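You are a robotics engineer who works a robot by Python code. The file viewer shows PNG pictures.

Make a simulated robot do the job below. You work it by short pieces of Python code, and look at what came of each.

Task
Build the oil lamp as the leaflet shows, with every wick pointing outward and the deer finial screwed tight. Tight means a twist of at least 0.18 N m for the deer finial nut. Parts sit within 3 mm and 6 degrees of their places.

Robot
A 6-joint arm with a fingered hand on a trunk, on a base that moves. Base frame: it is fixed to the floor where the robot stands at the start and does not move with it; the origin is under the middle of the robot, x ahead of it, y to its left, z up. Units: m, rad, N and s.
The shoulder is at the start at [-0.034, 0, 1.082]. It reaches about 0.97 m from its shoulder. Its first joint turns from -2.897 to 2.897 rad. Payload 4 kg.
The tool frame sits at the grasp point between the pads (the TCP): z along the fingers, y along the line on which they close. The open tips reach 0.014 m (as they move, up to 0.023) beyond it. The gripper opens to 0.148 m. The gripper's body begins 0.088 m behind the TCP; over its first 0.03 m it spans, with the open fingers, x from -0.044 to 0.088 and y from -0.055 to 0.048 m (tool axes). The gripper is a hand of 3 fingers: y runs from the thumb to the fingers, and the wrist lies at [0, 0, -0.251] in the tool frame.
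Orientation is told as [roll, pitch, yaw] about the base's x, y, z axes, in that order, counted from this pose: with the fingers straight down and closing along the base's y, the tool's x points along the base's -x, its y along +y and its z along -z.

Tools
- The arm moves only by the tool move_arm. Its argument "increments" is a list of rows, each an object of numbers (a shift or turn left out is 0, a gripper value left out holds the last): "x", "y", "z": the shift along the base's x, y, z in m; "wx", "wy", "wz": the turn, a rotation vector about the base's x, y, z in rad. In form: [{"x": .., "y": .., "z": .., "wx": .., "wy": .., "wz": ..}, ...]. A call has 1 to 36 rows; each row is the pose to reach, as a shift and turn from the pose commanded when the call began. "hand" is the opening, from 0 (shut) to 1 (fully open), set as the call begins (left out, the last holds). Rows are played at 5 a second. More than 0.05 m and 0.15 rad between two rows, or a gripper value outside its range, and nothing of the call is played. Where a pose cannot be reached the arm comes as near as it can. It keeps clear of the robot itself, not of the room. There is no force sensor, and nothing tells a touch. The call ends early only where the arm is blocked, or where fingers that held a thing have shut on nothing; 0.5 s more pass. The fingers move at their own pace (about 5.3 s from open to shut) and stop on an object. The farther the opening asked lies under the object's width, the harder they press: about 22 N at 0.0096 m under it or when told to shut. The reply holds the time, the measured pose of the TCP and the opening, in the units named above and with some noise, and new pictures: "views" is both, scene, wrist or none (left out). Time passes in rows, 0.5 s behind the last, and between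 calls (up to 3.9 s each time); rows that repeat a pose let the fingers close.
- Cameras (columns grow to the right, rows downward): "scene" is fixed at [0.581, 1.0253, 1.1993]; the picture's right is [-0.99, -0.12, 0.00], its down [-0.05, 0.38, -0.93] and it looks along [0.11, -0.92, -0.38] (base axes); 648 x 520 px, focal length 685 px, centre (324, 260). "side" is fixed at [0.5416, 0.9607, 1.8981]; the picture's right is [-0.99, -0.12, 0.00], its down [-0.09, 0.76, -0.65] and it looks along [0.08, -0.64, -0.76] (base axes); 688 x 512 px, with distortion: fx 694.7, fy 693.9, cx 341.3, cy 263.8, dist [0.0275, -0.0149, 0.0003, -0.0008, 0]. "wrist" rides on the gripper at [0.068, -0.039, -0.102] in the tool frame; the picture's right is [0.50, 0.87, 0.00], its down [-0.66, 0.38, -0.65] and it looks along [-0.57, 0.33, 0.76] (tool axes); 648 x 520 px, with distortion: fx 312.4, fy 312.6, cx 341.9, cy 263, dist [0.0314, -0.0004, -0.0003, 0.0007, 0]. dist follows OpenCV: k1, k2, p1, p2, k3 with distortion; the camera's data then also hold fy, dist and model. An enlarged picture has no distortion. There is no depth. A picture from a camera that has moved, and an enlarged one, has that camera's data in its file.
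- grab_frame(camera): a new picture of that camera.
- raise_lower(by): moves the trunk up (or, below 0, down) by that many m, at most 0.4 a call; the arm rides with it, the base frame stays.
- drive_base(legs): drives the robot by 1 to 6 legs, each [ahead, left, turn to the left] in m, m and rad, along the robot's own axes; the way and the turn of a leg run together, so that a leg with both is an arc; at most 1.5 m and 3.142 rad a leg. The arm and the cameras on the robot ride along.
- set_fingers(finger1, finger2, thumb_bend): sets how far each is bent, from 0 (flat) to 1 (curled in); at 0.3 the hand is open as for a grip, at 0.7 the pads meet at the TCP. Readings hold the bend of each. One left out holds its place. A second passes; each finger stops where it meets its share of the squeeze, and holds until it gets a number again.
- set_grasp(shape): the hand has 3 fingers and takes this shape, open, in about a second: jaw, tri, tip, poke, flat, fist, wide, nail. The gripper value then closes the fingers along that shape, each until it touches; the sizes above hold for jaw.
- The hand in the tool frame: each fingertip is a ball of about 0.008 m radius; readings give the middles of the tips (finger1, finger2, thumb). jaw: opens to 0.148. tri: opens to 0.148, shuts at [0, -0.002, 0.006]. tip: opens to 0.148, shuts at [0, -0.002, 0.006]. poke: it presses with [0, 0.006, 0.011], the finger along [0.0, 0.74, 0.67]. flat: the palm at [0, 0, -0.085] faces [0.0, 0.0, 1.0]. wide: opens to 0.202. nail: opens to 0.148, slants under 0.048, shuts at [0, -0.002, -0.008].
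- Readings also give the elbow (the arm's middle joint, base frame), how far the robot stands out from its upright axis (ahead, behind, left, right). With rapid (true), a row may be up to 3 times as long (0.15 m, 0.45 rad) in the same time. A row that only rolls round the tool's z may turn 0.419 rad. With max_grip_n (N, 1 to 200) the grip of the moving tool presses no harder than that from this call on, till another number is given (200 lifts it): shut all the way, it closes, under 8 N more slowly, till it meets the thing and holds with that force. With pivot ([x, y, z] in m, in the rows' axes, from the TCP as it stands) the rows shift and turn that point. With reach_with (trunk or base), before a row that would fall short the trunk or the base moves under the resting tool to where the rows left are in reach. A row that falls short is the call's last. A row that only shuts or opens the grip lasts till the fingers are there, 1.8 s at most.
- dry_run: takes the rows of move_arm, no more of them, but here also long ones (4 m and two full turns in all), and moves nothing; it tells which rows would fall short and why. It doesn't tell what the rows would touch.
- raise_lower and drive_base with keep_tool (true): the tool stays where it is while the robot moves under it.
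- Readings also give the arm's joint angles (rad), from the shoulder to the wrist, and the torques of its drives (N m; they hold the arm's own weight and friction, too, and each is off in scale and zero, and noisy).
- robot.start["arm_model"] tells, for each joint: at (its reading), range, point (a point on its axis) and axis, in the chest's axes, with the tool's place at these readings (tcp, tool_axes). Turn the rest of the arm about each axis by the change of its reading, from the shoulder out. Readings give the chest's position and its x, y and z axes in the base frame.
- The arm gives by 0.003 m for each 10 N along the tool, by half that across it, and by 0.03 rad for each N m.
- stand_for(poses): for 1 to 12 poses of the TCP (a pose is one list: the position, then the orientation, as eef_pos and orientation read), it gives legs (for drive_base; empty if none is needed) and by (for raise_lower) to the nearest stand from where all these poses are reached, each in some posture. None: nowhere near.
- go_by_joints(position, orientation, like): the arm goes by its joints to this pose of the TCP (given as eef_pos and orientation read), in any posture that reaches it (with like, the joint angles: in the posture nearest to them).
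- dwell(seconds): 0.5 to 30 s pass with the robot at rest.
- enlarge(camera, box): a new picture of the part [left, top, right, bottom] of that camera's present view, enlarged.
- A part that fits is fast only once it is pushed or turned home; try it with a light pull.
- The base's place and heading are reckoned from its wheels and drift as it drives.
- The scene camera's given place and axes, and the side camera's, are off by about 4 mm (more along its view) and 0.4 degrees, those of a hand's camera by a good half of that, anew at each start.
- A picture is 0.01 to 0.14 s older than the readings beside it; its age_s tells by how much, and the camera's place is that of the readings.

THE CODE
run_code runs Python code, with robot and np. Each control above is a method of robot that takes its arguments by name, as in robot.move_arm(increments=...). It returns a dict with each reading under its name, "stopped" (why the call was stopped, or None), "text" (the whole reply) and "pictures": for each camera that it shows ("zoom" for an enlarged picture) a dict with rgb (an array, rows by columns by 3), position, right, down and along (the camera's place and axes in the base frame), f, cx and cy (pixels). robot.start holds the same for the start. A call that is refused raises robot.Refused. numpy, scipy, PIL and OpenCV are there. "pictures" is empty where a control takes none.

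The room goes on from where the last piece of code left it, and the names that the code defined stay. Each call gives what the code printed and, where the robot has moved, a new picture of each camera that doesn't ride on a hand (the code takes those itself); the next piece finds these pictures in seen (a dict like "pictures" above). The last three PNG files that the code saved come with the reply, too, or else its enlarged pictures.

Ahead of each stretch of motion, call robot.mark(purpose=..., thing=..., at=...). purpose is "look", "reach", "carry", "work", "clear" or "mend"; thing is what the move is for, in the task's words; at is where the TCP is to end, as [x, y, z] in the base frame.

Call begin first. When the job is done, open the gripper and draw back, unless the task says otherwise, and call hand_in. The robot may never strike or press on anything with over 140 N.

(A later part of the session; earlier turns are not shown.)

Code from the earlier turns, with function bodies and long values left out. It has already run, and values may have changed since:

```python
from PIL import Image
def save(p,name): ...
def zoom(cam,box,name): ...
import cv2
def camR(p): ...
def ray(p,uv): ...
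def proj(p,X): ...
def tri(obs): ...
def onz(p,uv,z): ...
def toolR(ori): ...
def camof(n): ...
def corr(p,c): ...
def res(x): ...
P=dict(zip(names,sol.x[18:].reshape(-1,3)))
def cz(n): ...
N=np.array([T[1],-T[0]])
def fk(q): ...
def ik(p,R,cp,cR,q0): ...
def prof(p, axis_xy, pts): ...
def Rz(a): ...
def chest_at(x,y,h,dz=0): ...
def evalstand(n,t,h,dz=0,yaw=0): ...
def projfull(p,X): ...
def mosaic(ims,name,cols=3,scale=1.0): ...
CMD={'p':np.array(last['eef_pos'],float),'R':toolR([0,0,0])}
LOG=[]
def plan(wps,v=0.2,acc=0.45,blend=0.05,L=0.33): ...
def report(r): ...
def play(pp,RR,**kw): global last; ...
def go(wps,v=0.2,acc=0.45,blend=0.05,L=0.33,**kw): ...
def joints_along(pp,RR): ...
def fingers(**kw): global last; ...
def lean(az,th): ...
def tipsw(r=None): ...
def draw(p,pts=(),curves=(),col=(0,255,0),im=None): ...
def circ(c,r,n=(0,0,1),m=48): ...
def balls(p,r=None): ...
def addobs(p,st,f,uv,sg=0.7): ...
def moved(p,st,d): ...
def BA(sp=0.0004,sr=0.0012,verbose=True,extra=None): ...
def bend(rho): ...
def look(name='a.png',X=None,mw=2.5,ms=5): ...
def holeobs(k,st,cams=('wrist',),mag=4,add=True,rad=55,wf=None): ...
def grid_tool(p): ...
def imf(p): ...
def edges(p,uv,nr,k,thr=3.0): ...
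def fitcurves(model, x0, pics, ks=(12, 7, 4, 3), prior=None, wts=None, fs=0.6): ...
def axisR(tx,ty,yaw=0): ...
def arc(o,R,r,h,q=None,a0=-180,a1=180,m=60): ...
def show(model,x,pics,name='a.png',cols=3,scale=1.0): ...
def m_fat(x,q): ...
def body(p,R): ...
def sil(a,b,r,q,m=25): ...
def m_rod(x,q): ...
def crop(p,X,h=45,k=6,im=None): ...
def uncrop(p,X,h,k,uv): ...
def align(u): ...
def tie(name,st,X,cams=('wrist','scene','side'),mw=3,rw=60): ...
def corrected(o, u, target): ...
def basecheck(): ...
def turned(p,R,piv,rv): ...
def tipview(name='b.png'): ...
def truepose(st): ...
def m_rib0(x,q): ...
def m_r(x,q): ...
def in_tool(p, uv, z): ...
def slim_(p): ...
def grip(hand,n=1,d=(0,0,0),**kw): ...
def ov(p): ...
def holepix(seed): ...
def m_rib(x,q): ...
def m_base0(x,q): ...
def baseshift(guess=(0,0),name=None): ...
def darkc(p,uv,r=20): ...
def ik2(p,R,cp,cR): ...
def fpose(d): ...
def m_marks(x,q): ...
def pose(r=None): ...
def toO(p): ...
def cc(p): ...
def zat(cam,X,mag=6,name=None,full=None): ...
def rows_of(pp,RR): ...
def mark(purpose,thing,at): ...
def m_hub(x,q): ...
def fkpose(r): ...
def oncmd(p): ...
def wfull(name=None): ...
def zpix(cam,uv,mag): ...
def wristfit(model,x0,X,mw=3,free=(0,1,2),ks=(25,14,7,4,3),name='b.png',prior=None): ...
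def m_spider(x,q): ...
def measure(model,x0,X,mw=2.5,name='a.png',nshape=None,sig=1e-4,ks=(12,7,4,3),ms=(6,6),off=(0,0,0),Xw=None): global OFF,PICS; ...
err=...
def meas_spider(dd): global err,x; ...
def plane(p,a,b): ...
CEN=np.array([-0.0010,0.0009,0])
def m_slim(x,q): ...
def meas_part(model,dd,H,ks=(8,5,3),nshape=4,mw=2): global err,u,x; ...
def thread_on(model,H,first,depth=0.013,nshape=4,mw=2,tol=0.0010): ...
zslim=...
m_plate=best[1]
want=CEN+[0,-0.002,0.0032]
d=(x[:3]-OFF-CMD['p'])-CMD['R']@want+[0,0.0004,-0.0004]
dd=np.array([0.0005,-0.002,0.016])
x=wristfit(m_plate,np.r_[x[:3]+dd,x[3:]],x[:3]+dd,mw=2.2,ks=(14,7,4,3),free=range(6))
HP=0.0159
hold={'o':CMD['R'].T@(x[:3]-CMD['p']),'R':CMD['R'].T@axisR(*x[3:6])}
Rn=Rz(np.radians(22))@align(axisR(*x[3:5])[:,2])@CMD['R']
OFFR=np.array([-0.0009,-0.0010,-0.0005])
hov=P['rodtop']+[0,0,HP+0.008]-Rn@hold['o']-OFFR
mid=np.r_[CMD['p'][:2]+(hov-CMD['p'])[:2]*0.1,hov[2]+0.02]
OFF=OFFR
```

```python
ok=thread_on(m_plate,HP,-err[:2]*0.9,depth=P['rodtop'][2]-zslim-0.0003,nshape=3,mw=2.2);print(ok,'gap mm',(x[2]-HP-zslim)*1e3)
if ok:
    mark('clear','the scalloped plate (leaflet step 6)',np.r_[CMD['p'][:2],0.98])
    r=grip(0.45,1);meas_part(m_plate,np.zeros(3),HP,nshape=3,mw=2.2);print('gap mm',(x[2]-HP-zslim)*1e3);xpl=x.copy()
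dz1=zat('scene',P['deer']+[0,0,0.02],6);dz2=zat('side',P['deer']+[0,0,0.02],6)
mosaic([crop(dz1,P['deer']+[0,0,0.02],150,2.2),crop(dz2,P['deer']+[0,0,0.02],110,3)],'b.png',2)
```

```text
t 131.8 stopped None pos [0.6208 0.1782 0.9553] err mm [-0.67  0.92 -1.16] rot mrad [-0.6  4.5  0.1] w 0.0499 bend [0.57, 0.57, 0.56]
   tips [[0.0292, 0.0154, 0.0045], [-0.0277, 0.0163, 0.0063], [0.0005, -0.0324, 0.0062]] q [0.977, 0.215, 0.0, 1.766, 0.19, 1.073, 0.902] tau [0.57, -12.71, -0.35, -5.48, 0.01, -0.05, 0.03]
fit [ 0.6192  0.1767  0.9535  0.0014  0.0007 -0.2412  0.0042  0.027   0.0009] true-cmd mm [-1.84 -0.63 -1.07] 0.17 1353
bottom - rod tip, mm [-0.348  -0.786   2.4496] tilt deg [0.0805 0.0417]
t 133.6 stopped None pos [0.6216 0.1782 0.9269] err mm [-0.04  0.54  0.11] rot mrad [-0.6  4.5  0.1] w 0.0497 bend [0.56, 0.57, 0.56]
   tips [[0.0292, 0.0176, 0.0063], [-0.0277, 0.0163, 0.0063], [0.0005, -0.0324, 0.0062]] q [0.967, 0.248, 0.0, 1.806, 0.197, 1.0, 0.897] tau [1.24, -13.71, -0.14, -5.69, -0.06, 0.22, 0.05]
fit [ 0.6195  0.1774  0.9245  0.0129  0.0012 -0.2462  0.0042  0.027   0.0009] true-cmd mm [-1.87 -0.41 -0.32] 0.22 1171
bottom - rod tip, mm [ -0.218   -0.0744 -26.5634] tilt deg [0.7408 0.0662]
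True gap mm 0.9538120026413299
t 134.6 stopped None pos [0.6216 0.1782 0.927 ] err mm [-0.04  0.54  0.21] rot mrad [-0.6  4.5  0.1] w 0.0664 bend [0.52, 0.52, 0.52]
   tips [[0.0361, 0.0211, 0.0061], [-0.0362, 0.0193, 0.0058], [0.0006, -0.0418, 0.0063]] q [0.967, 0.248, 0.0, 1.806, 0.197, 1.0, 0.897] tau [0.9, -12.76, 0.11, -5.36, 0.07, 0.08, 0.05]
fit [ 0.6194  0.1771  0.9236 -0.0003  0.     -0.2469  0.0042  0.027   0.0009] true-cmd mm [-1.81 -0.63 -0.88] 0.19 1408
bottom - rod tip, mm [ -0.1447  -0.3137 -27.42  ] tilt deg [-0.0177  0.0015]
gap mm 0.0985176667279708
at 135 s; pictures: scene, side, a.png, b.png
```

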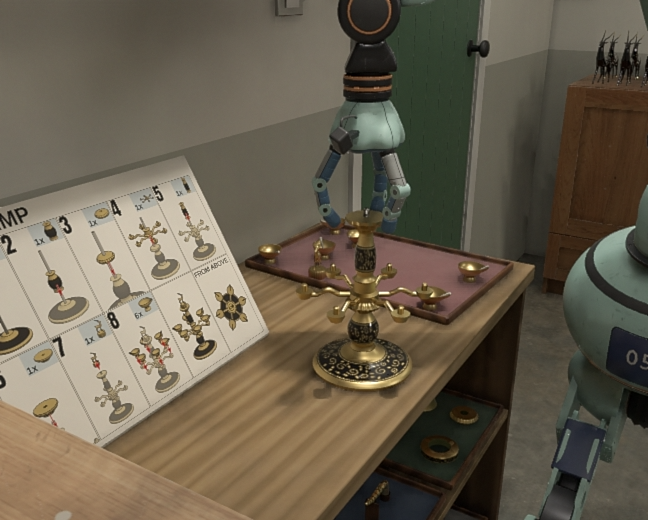

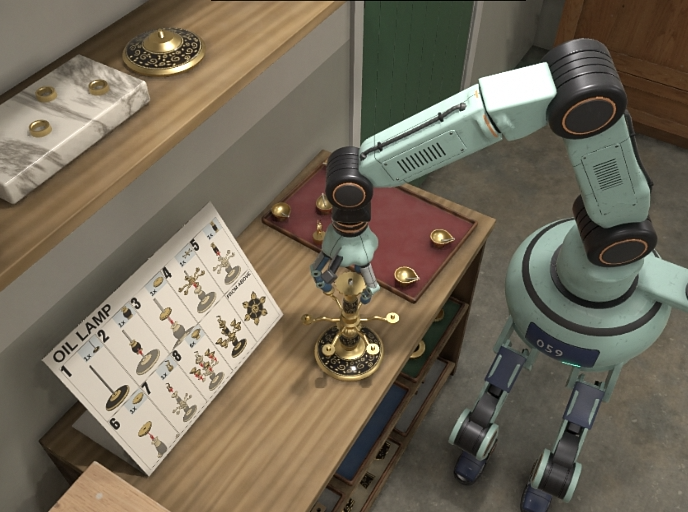

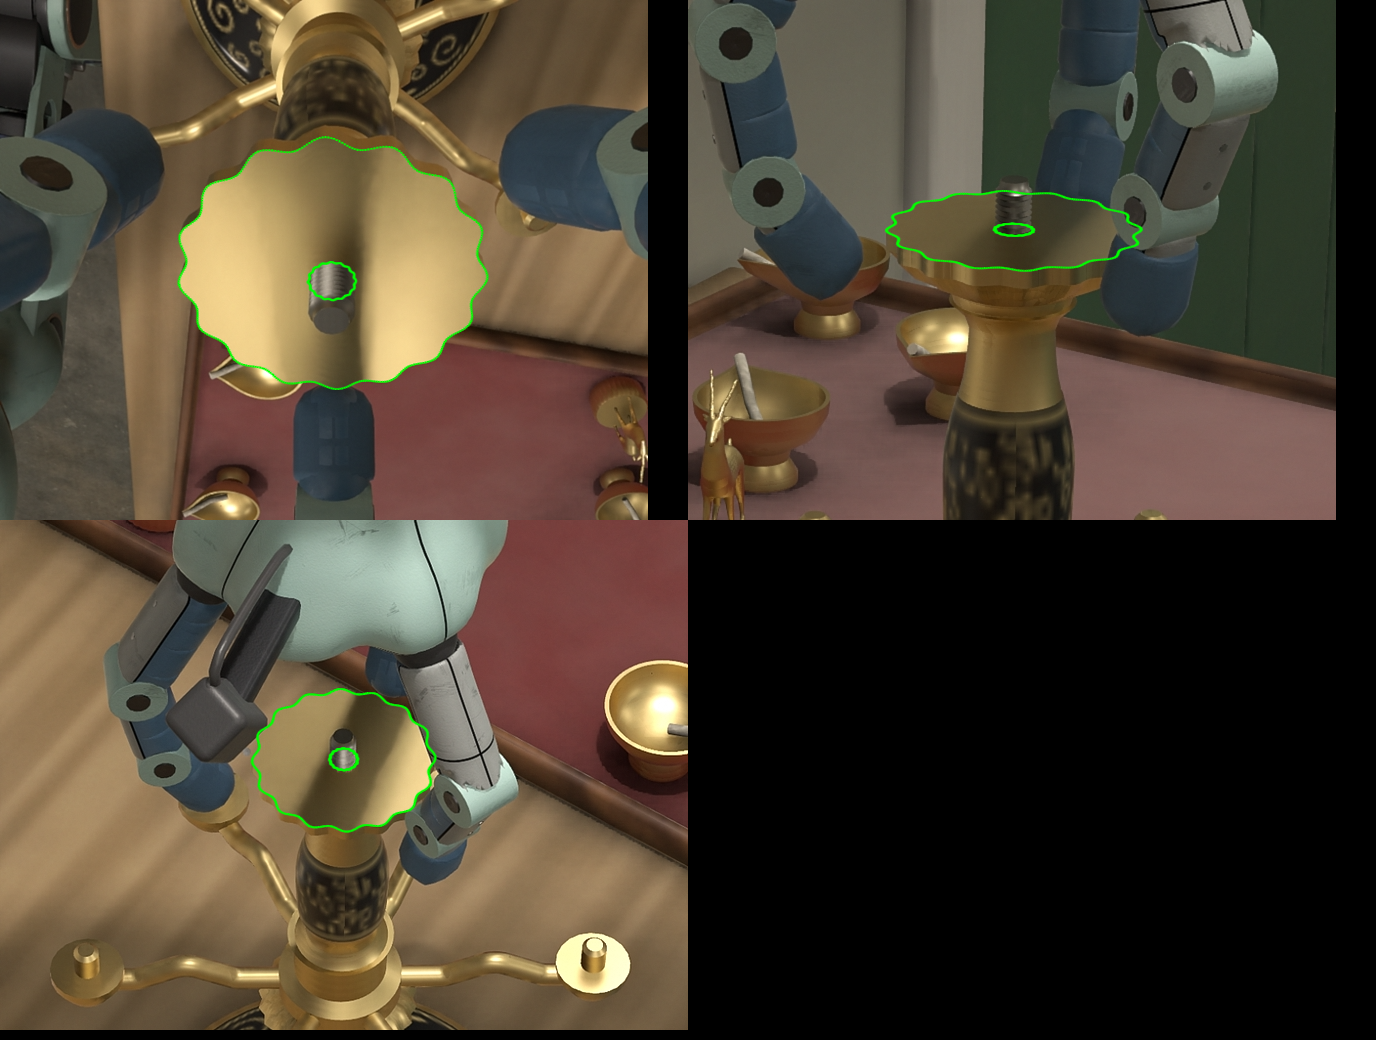

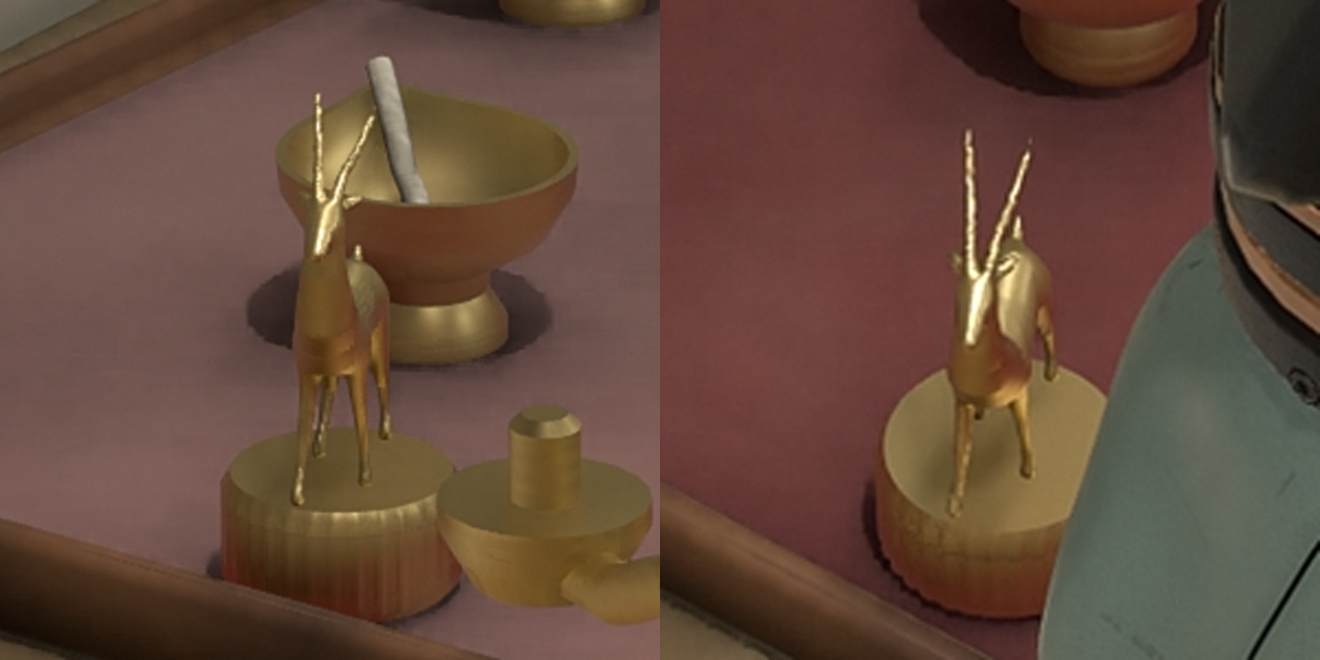

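```python
import inspect
print(robot.start['arm_model'])
X=np.array([0.720,-0.117,0.74])
a=zat('scene',X,6);b=zat('side',X,6)
mosaic([a,b],'a.png',2)
```

```text
{'at': [0.58765, -0.01326, 0.0, 2.14292, 0.11851, 0.87773, -2.22809], 'range': [[-2.86234, 2.86234], [-1.46608, 2.05949], [0.0, 0.0], [0.03491, 2.56563], [-2.86234, 2.86234], [-2.00713, 2.00713], [-3.00197, 3.00197]], 'point': [[0.03, 0.0, -0.1675], [0.03, 0.0, 0.0], [0.0288, 0.0008, 0.1123], [0.0575, -0.0183, 0.3749], [0.1523, -0.0815, 0.3485], [0.3182, -0.192, 0.2239], [0.3297, -0.192, 0.1548]], 'axis': [[0.0, 0.0, -1.0], [0.5544, 0.8323, 0.0], [0.0, 0.0, 0.0], [0.5544, 0.8323, 0.0], [0.7057, -0.47, -0.5302], [0.6027, 0.7917, 0.1002], [0.1641, -0.0001, -0.9864]], 'slides': [False, False, False, False, False, False, False], 'tcp': [0.3593, -0.192, -0.0234], 'tool_axes': [[-0.9864, 0.0, -0.1641], [0.0, 1.0, -0.0001], [0.1641, -0.0001, -0.9864]]}
at 135 s; pictures: a.png
```

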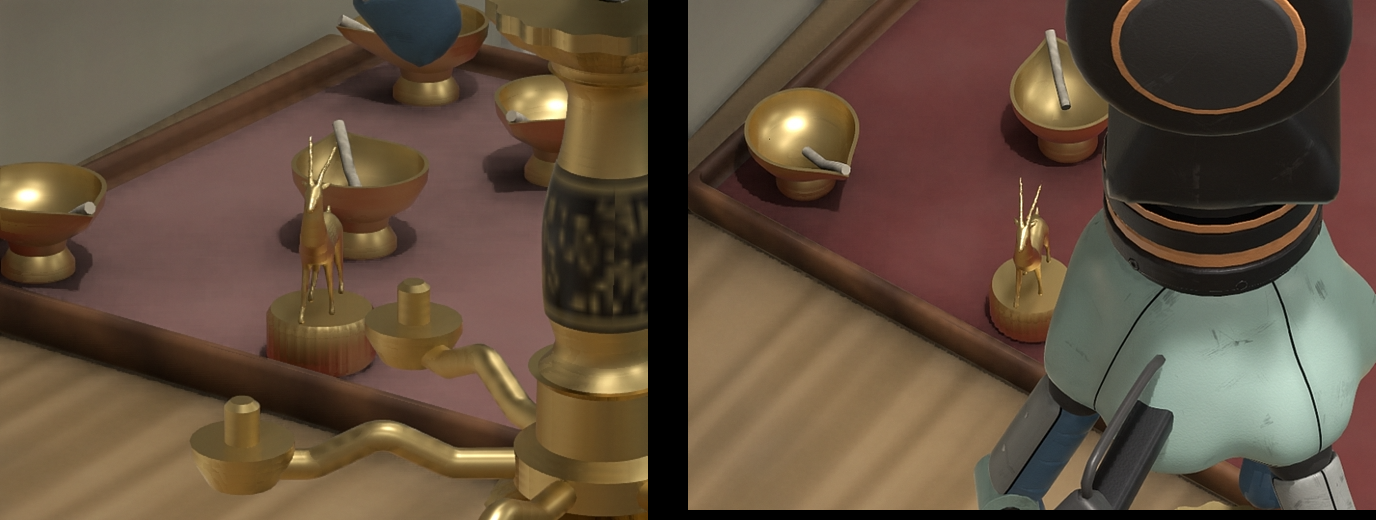

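```python
def m_nut(x,q):
    o=x[:3];R=axisR(*x[3:5]);r,H=x[5:7]
    cu=[arc(o,R,r,0,q,-180,180,70),arc(o,R,r,-H,q,-80,80,30)]
    d=R.T@(q['position']-o);b=np.arctan2(d[1],d[0]);w=np.arccos(r/np.hypot(*d[:2]))
    for s in(-1,1):
        h=np.linspace(-0.002,-H+0.002,10);cu.append(o+np.stack([r*np.cos(b+s*w)+0*h,r*np.sin(b+s*w)+0*h,h],1)@R.T)
    return cu
print(tri([(cc(a),(321,306)),(cc(b),(1033-688,285))]))
x0=np.array([0.7197,-0.117,0.7228,0,0,0.017,0.0162])
def mm(y,q): return m_nut(np.r_[y[:3],0,0,y[3:]],q)
y,e,n=fitcurves(mm,np.r_[x0[:3],x0[5:]],[a,b],ks=(6,4,3));print(y,e,n)
show(mm,y,[a,b],'a.png',2)
im=np.array(Image.open('a.png'));mosaic([cv2.resize(im[110:400,220:420],None,fx=3,fy=3),cv2.resize(im[110:400,930:1130],None,fx=3,fy=3)],'a.png',2)
for l in LOG[-14:]: print(np.round(l[2]['joint angles'][-1],2),l[2]['joint torques'])
```

```text
(array([ 0.7204, -0.1153,  0.725 ]), [np.float64(0.0001880597621883916), np.float64(0.0001880597621883101)])
[ 0.721  -0.1174  0.7237  0.0155  0.0173] 0.31988326170844616 160
-0.13 [3.22, -23.81, -0.31, -5.87, 0.06, 0.07, 0.04]
0.25 [1.05, -13.35, -0.05, -6.28, 0.03, 0.18, -0.04]
0.25 [0.66, -13.32, 0.14, -6.16, -0.01, 0.02, -0.04]
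0.25 [0.26, -13.76, -0.19, -5.75, -0.02, 0.04, 0.09]
0.23 [0.63, -14.45, 0.06, -4.63, 0.07, 0.24, 0.0]
0.23 [1.23, -13.11, -0.59, -4.57, 0.01, 0.07, 0.01]
0.59 [1.51, -13.1, -0.28, -2.66, 0.04, -0.01, 0.02]
0.52 [1.77, -14.73, -0.81, -2.55, -0.09, 0.17, 0.1]
0.52 [1.76, -14.61, 0.03, -2.79, 0.06, -0.01, -0.02]
0.55 [1.47, -14.34, -0.19, -3.08, -0.12, 0.16, 0.02]
0.91 [0.94, -13.5, -0.15, -5.44, 0.11, 0.05, -0.02]
0.9 [0.57, -12.71, -0.35, -5.48, 0.01, -0.05, 0.03]
0.9 [1.24, -13.71, -0.14, -5.69, -0.06, 0.22, 0.05]
0.9 [0.9, -12.76, 0.11, -5.36, 0.07, 0.08, 0.05]
at 135 s; pictures: a.png
```

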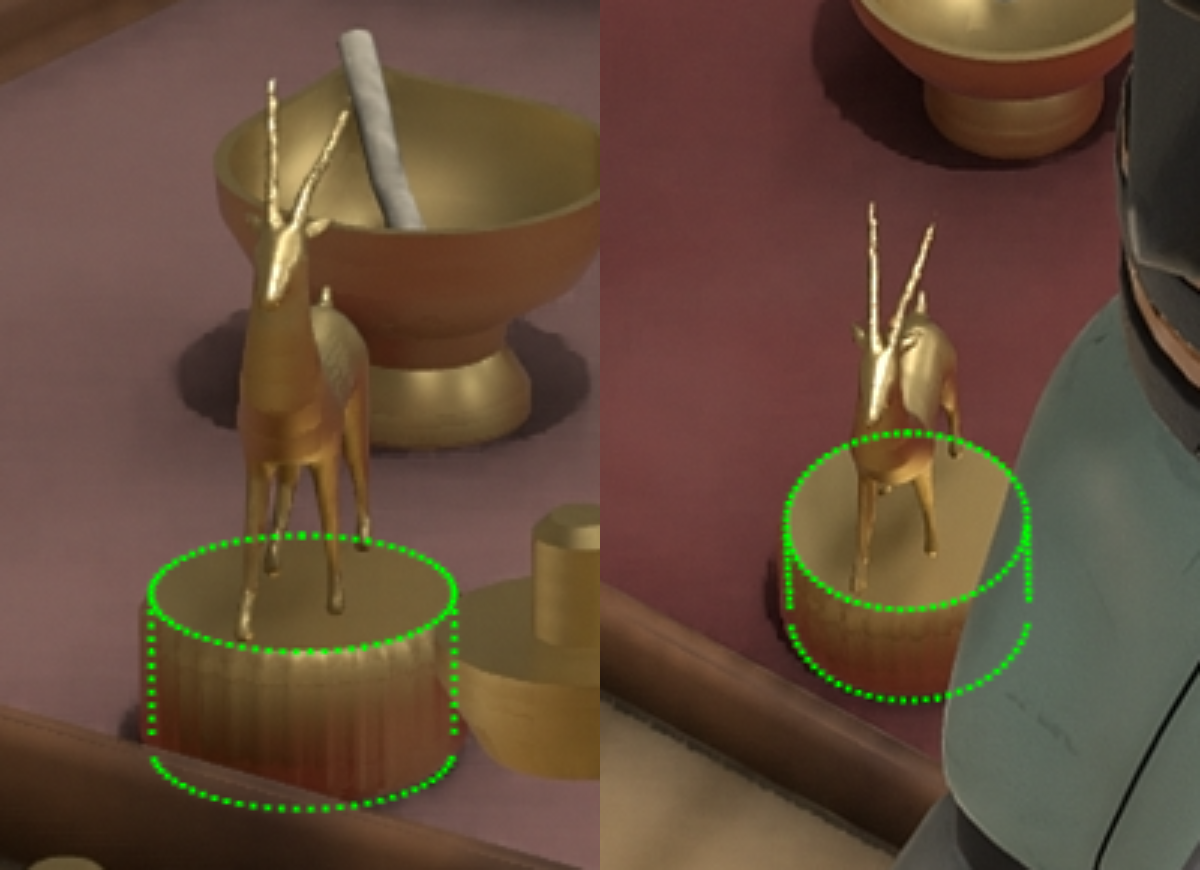

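```python
def m_nut(x,q):
    o=x[:3];R=axisR(*x[3:5]);r1,r,H=x[5:8]
    cu=[arc(o,R,r1,0,q,-180,180,70),arc(o,R,r,-H,q,-80,80,30)]
    d=R.T@(q['position']-o);b=np.arctan2(d[1],d[0]);w=np.arccos(r/np.hypot(*d[:2]))
    for s in(-1,1):
        h=np.linspace(-0.003,-H+0.001,10);cu.append(o+np.stack([r*np.cos(b+s*w)+0*h,r*np.sin(b+s*w)+0*h,h],1)@R.T)
    return cu
def mm(y,q): return m_nut(np.r_[y[:3],0,0,y[3:]],q)
y,e,n=fitcurves(mm,np.r_[y[:3],0.0155,0.0168,0.0158],[a,b],ks=(4,3));print(y,e,n)
xn=np.r_[y[:3],0,0,y[3:]]
r=robot.grab_frame(camera='wrist');print([k for k in r]);print(r['text'][:600])
p0=CMD['p'].copy();Rg=lean(61.6,0);h=np.r_[xn[:2]+[0.001,0.0005],0.762]
wps=[(np.r_[p0[:2],0.972],lean(-46,0),0.12),(np.r_[0.66,0.06,0.955],lean(0,0)),(np.r_[h[:2],0.85],Rg),(h,Rg,0.12)]
pp,RR=plan(wps,blend=[0.012,0.06,0.04]);print(len(pp));print(np.round(np.c_[pp,pp[:,:2]@N[:2]],3));print(robot.dry_run(increments=rows_of(pp,RR))['text'])
```

```text
[ 0.721  -0.1173  0.7237  0.0155  0.0167  0.015 ] 0.25254868012159604 174
['stopped', 'text', 'taken', 'pictures']
taken
23
[[ 0.622  0.178  0.935  0.49 ]
 [ 0.622  0.178  0.958  0.49 ]
 [ 0.624  0.171  0.97   0.494]
 [ 0.629  0.155  0.969  0.506]
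 [ 0.635  0.137  0.966  0.518]
 [ 0.64   0.12   0.964  0.531]
 [ 0.646  0.103  0.961  0.543]
 [ 0.652  0.086  0.957  0.555]
 [ 0.657  0.069  0.952  0.567]
 [ 0.664  0.051  0.945  0.581]
 [ 0.67   0.03   0.936  0.596]
 [ 0.677  0.01   0.926  0.61 ]
 [ 0.684 -0.009  0.914  0.625]
 [ 0.691 -0.028  0.902  0.639]
 [ 0.698 -0.048  0.891  0.653]
 [ 0.705 -0.067  0.879  0.668]
 [ 0.711 -0.087  0.868  0.682]
 [ 0.717 -0.102  0.854  0.694]
 [ 0.72  -0.111  0.839  0.7  ]
 [ 0.722 -0.117  0.816  0.704]
 [ 0.722 -0.117  0.793  0.704]
 [ 0.722 -0.117  0.771  0.704]
 [ 0.722 -0.117  0.762  0.704]]
every row is in reach
fingertips at the last pose, as now bent (base frame): [[0.697, -0.087, 0.756], [0.76, -0.123, 0.756], [0.698, -0.16, 0.756]]
at 135 s; pictures: scene, side
```

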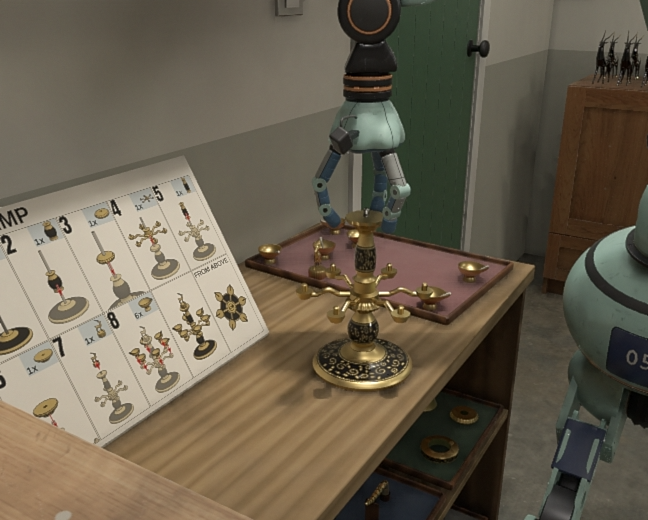

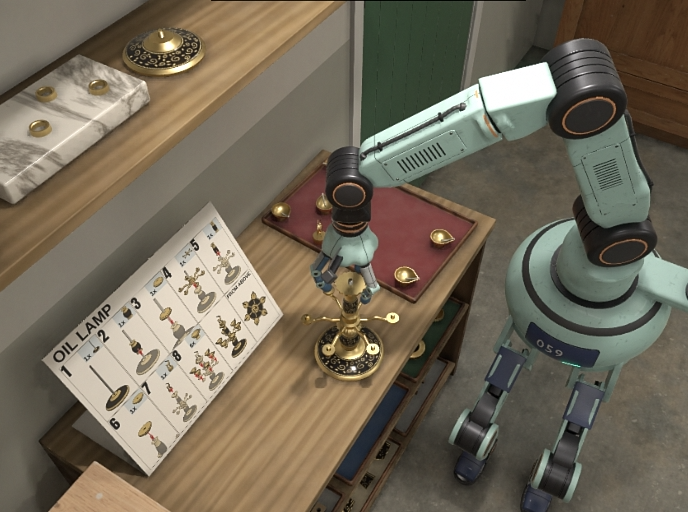

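```python
mark('reach','deer finial nut',np.r_[xn[:2],0.725])
r=play(pp,RR)
V=look(X=xn[:3],mw=2.5,ms=6)
```

```text
t 139.6 stopped None pos [ 0.7209 -0.1166  0.7618] err mm [-1.04  0.23 -0.2 ] rot mrad [ 4.5 -0.1 -1.8] w 0.0673 bend [0.52, 0.52, 0.52]
   tips [[0.0361, 0.0211, 0.0061], [-0.0362, 0.0193, 0.0058], [0.0006, -0.0418, 0.0063]] q [1.466, 0.826, 0.0, 1.489, 0.271, 0.826, -1.562] tau [2.67, -20.02, -0.07, -4.54, -0.01, 0.02, 0.02]
at 140 s; pictures: scene, side, a.png
```

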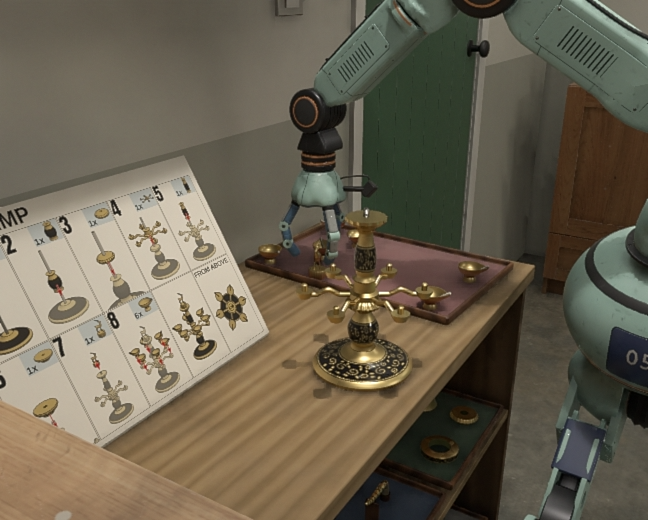

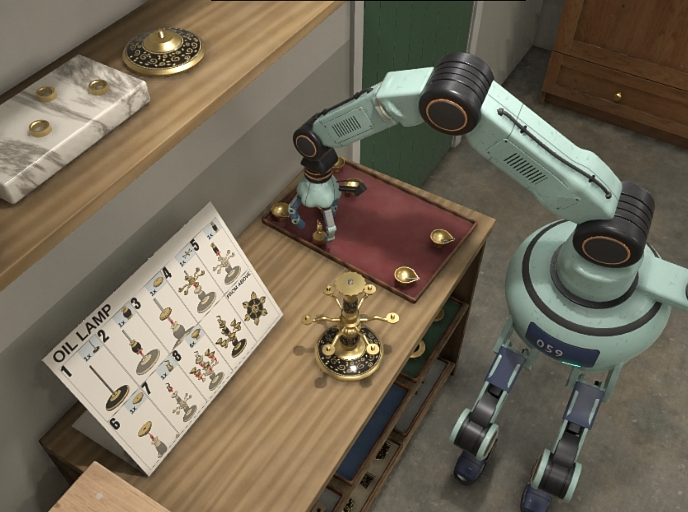

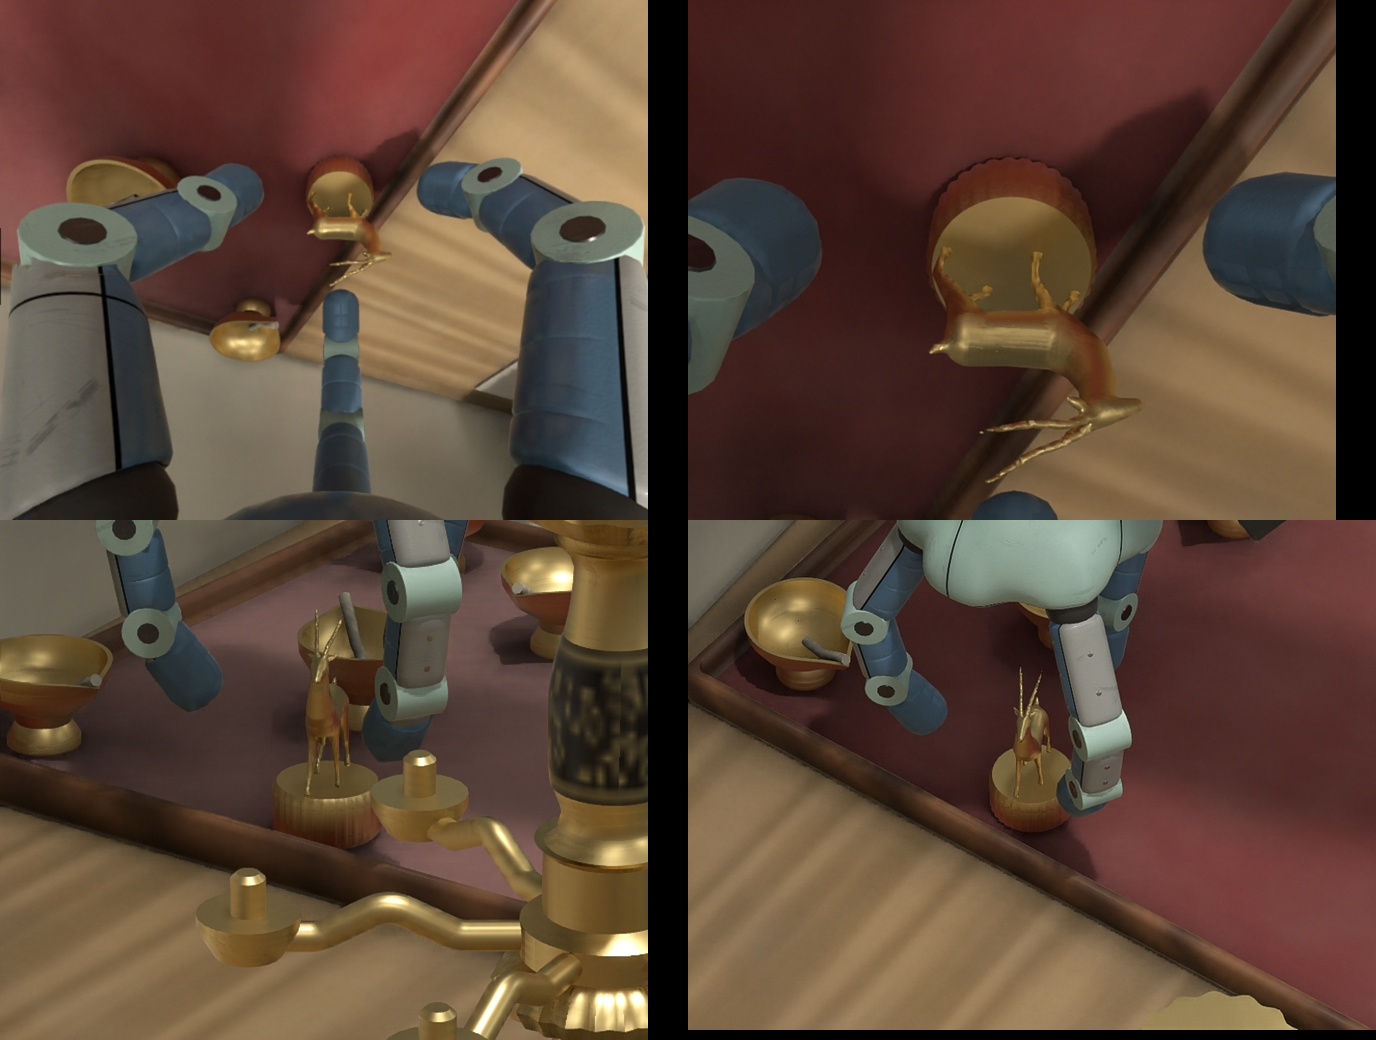

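```python
x=measure(m_nut,xn,xn[:3],mw=3,nshape=5,sig=np.array([2e-3,2e-3,2e-4,2e-4,3e-4]),ks=(12,7,4,3))
print('in tool',CMD['R'].T@(x[:3]-OFF-CMD['p'])*1e3)
print('rim dist',0.0297-(x[:2]-[0.5693,-0.046])@np.array([np.cos(np.radians(61.6)),np.sin(np.radians(61.6))]))
```

```text
fit [ 0.7209 -0.1173  0.7238  0.0058  0.001   0.0155  0.0168  0.0149] true-cmd mm [-2.9   0.12 -0.32] 0.21 296
in tool [-1.9703  0.3397 37.8611]
rim dist 0.020326887480885673
at 140 s; pictures: a.png
```

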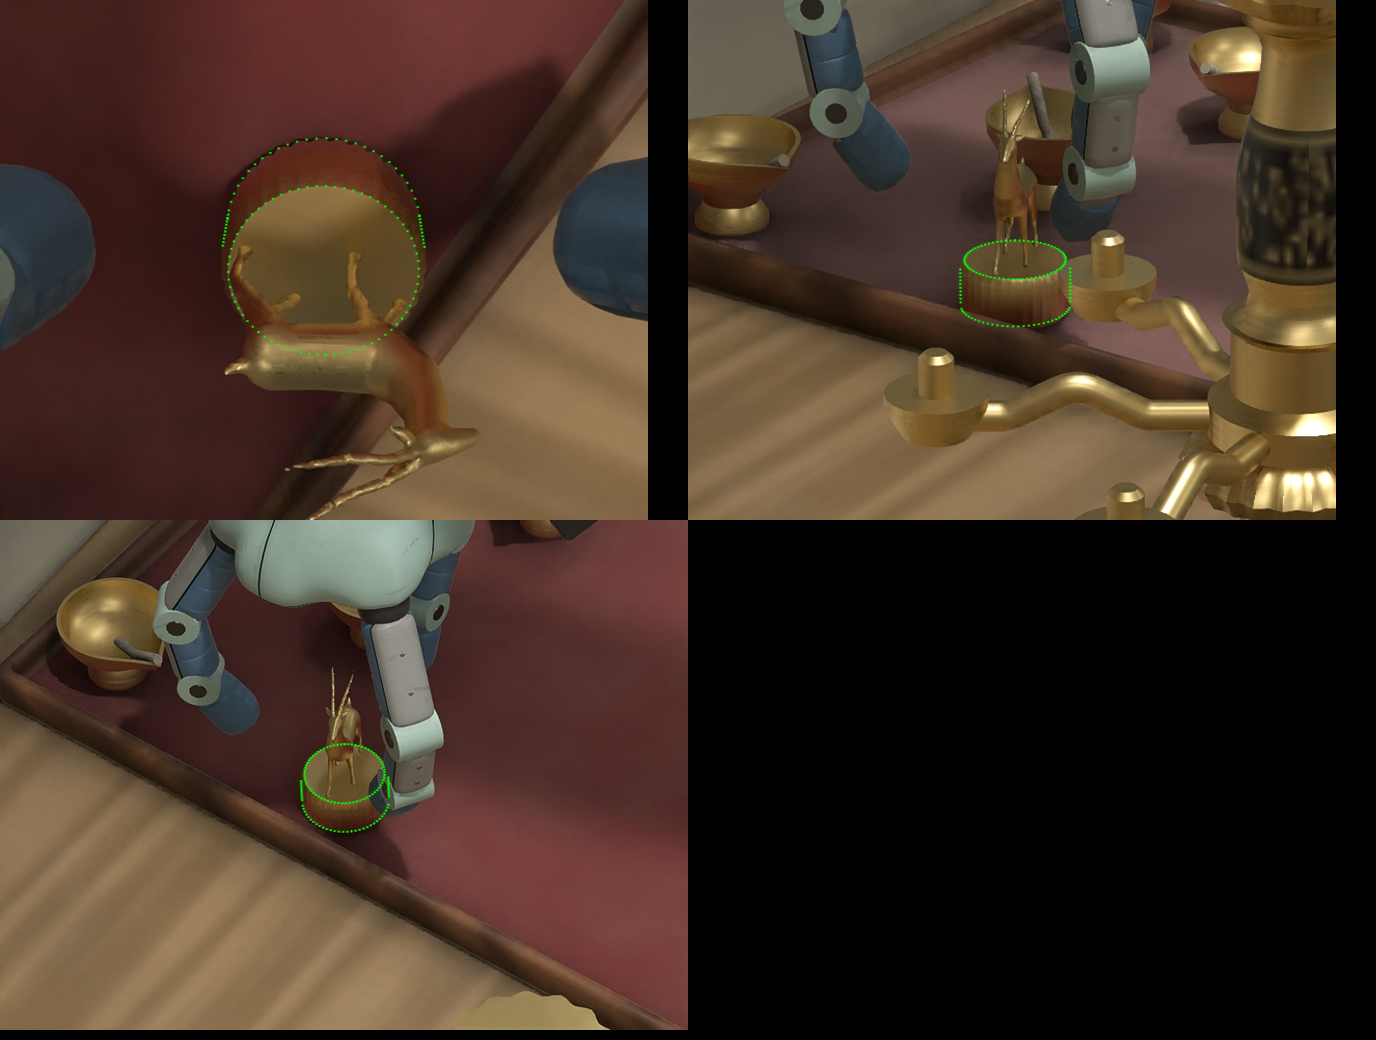

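```python
xn=x.copy();xn[3:5]=0
tg=x[:3]-OFF-CMD['R']@np.array([-0.0010,0.0012,0.0010])
r=go([(tg,None)],v=0.04,hand=0.041/0.148)
x=measure(m_nut,xn,xn[:3],mw=2.2,nshape=5,sig=np.array([2e-3,2e-3,2e-4,2e-4,3e-4]),ks=(8,4,3),off=OFF)
print('in tool',CMD['R'].T@(x[:3]-OFF-CMD['p'])*1e3)
```

```text
t 141.2 stopped None pos [ 0.7224 -0.1182  0.7244] err mm [ 0.03 -0.14 -0.74] rot mrad [ 4.5 -0.1 -1.8] w 0.0414 bend [0.59, 0.59, 0.58]
   tips [[0.0239, 0.0137, 0.0057], [-0.0252, 0.0146, 0.0071], [0.0005, -0.0291, 0.0057]] q [1.456, 0.894, 0.0, 1.478, 0.286, 0.77, -1.573] tau [2.05, -19.25, -0.37, -4.65, 0.0, -0.03, -0.02]
fit [ 0.721  -0.1171  0.7239  0.0002  0.0008  0.0155  0.0168  0.0148] true-cmd mm [-1.49 -0.23 -0.48] 0.27 278
in tool [0.5178 1.0565 0.7483]
at 141 s; pictures: scene, side, a.png
```

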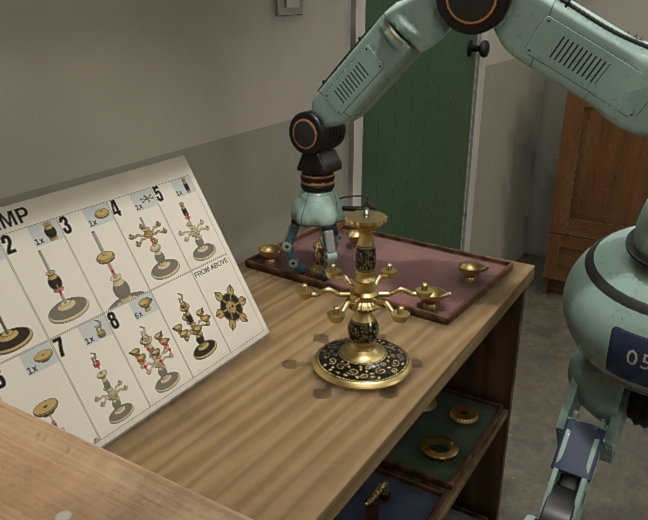

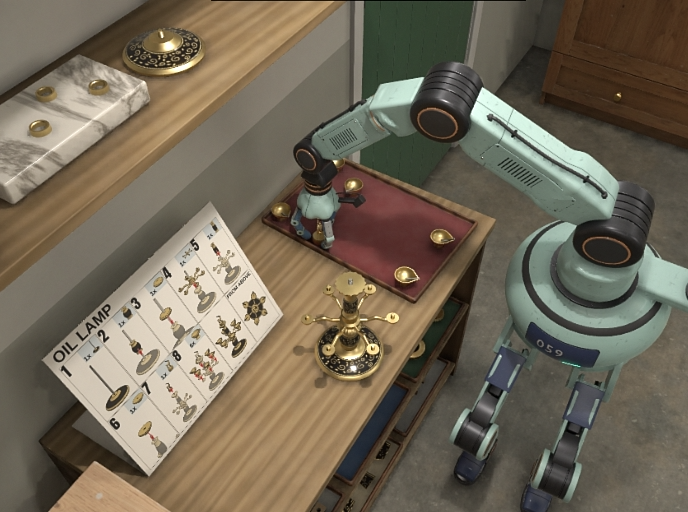

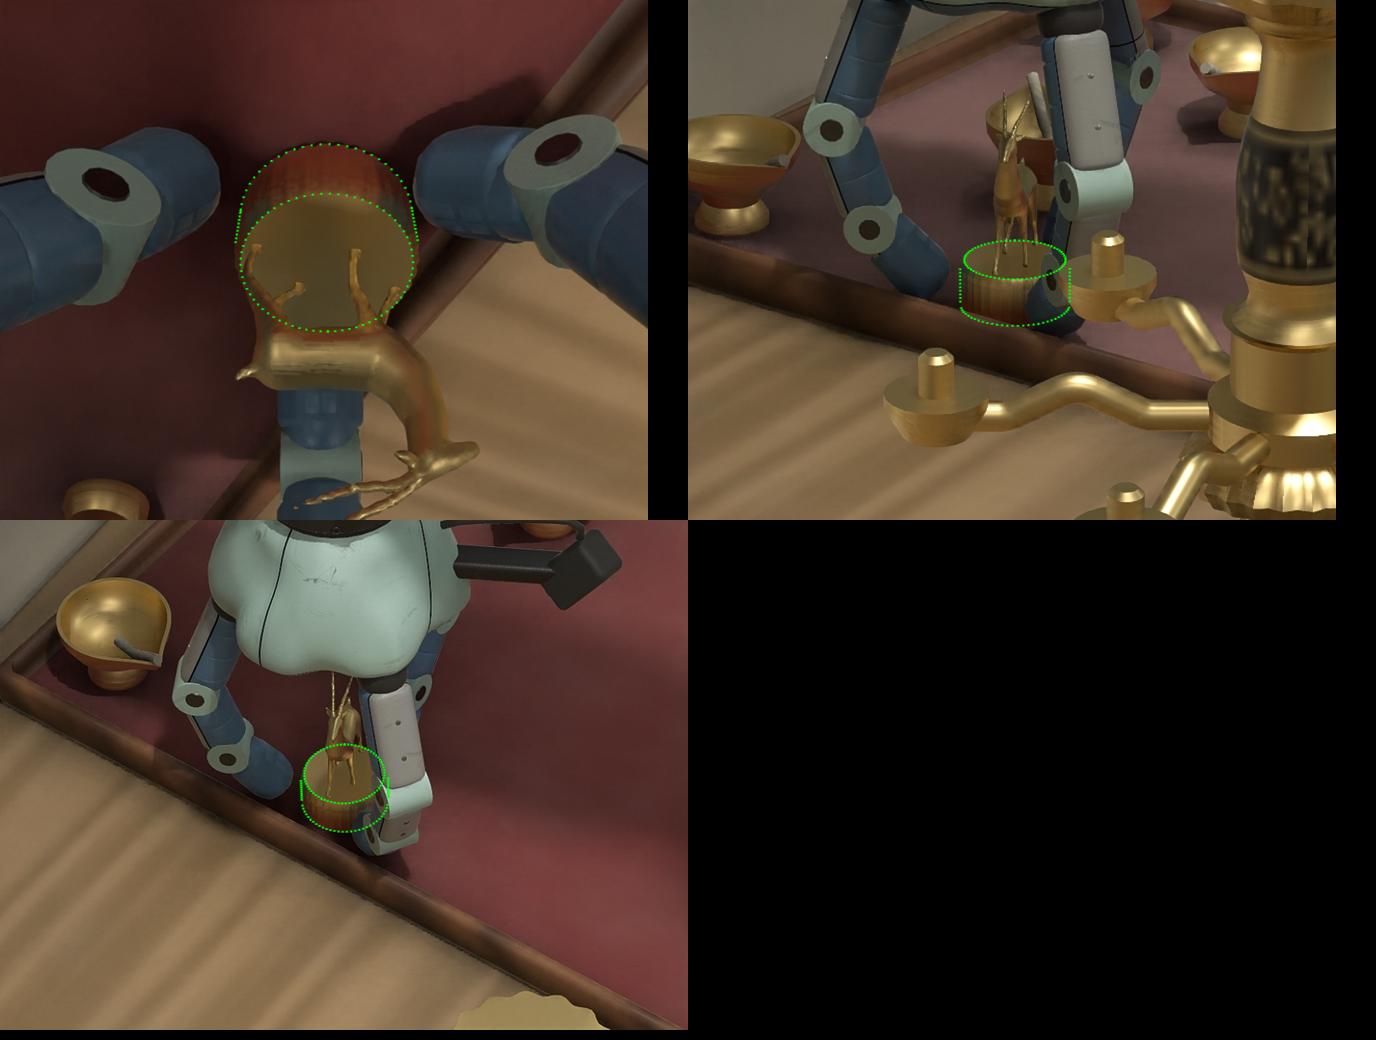

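```python
r=grip(0,1,max_grip_n=10)
x=measure(m_nut,xn,xn[:3],mw=2.2,nshape=3,sig=2e-4,ks=(12,8,4,3),off=OFF)
print('in tool',CMD['R'].T@(x[:3]-OFF-CMD['p'])*1e3)
```

```text
t 142.5 stopped None pos [ 0.7223 -0.1182  0.7241] err mm [-0.07 -0.14 -1.04] rot mrad [ 4.5 -0.1 -1.8] w 0.0303 bend [0.63, 0.62, 0.62]
   tips [[0.0191, 0.0109, 0.006], [-0.0204, 0.0108, 0.0068], [-0.0007, -0.0215, 0.0051]] q [1.454, 0.894, 0.0, 1.478, 0.286, 0.768, -1.573] tau [2.49, -19.8, -0.37, -4.92, -0.09, 0.14, 0.09]
fit [ 0.7218 -0.118   0.7247 -0.0263  0.05    0.0149  0.0156  0.0156] true-cmd mm [ 1.56  0.21 -4.42] 0.47 264
in tool [ 1.8046 -1.1794 -4.0057]
at 143 s; pictures: scene, side, a.png
```

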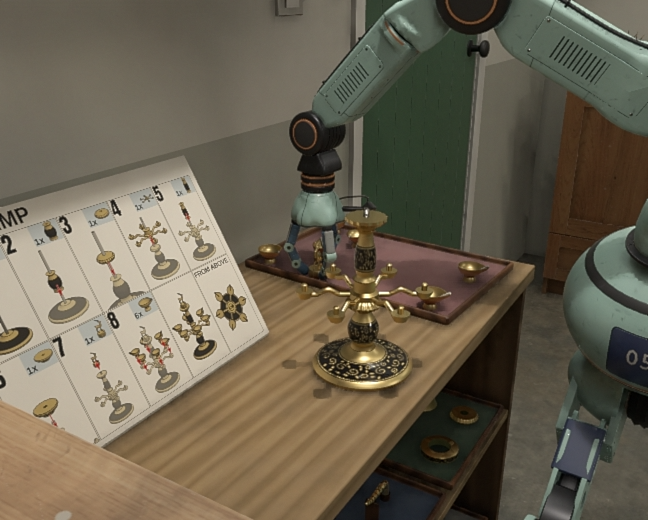

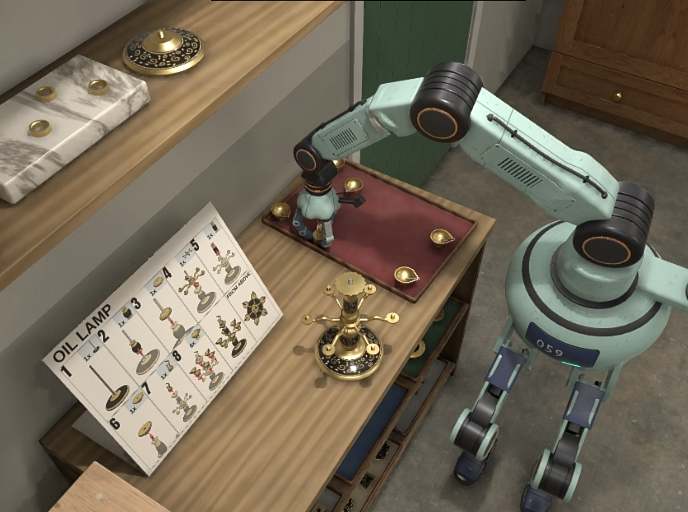

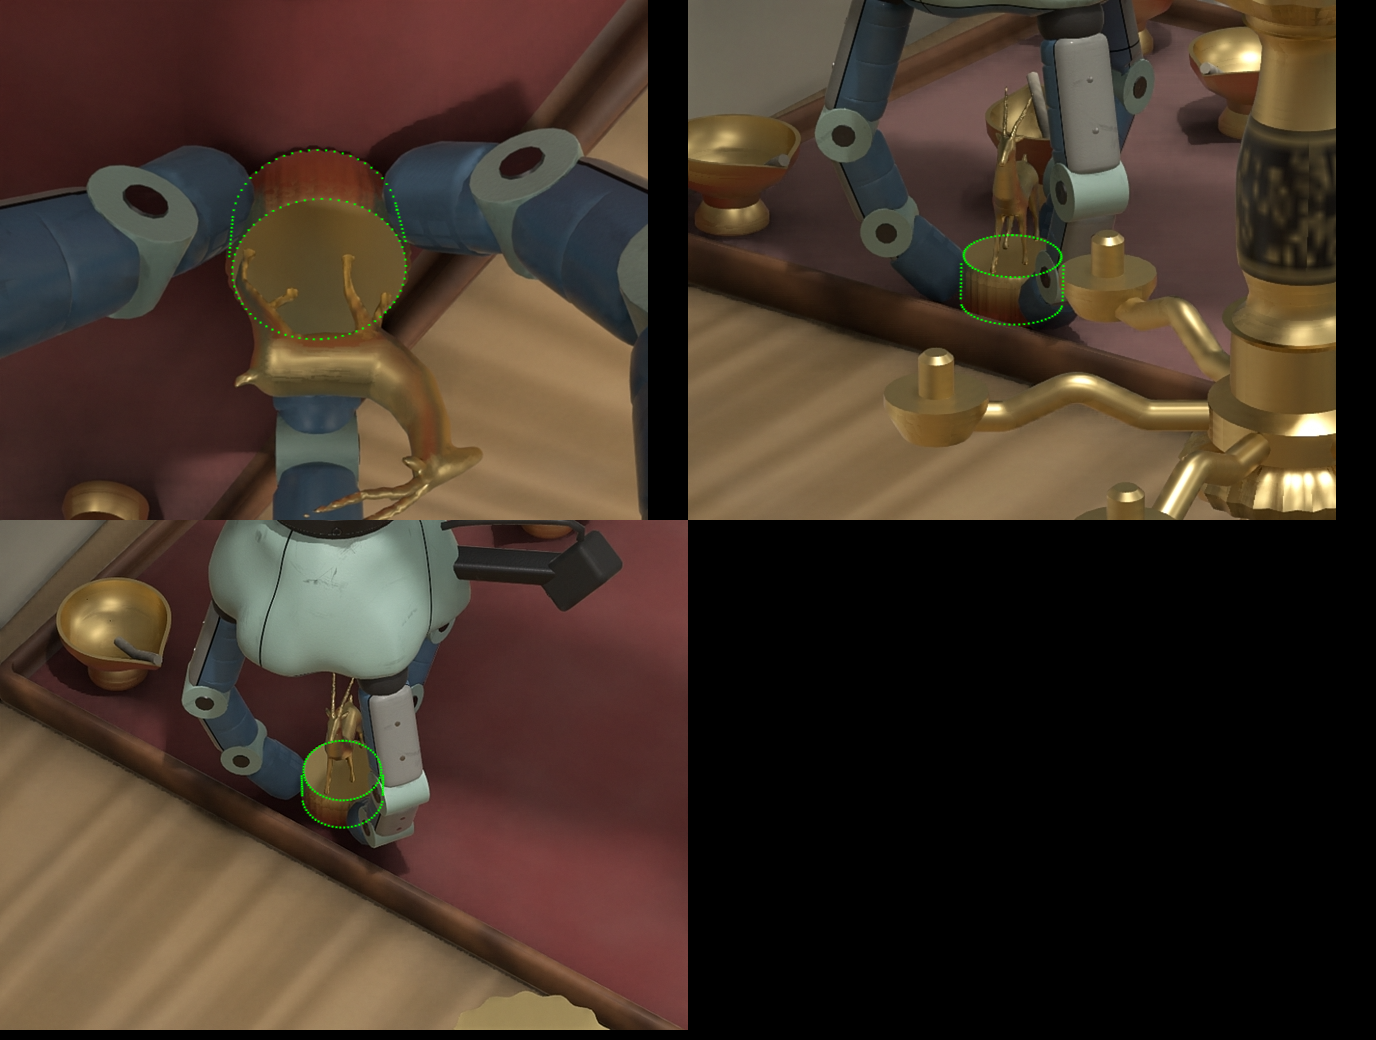

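```python
qw=cc(V['w']);qw['position']=qw['position']+np.array([-2.9,0.12,-0.32])*1e-3
qs,qi=cc(V['sc']),cc(V['si'])
LM={}
for k,(w,s,i) in dict(a1=((980,433),(341,620),(1041,675)),a2=((987,482),(316,611),(1021,667)),nose=((1141,403),(316,685),(1021,742)),tail=((930,351),(334,679),(1037,698))).items():
    X,e=tri([(qw,(w[0]-688,w[1])),(qs,(s[0],s[1]-520)),(qi,(i[0]-688,i[1]-520))]);LM[k]=X-xn[:3];print(k,LM[k],np.round(np.array(e)*1e3,2))
OFF=np.array([-1.49,-0.23,-0.48])*1e-3
x=wristfit(m_nut,np.r_[xn[:3]-OFF+[0.0005,-0.0012,0.0005],xn[3:]],xn[:3],mw=2.2,free=(0,1,2),ks=(6,4,3))
p=zat('wrist',xn[:3]+[0,0,0.015],1.8)
Image.fromarray(draw(p,[x[:3]+v for v in LM.values()],m_nut(x,cc(p)))).save('b.png')
```

```text
a1 [-0.0037 -0.004   0.0509] [1.   0.42 0.59]
a2 [ 0.0036 -0.0033  0.054 ] [0.54 0.6  0.4 ]
nose [0.0005 0.0208 0.0391] [0.34 0.24 0.21]
tail [-0.0006 -0.0135  0.0278] [0.26 0.11 0.17]
wristfit [ 0.7237 -0.118   0.7243  0.      0.      0.0155  0.0168  0.0149] 0.68 79 in tool mm [-1.1   0.66  0.84]
at 143 s; pictures: b.png
```

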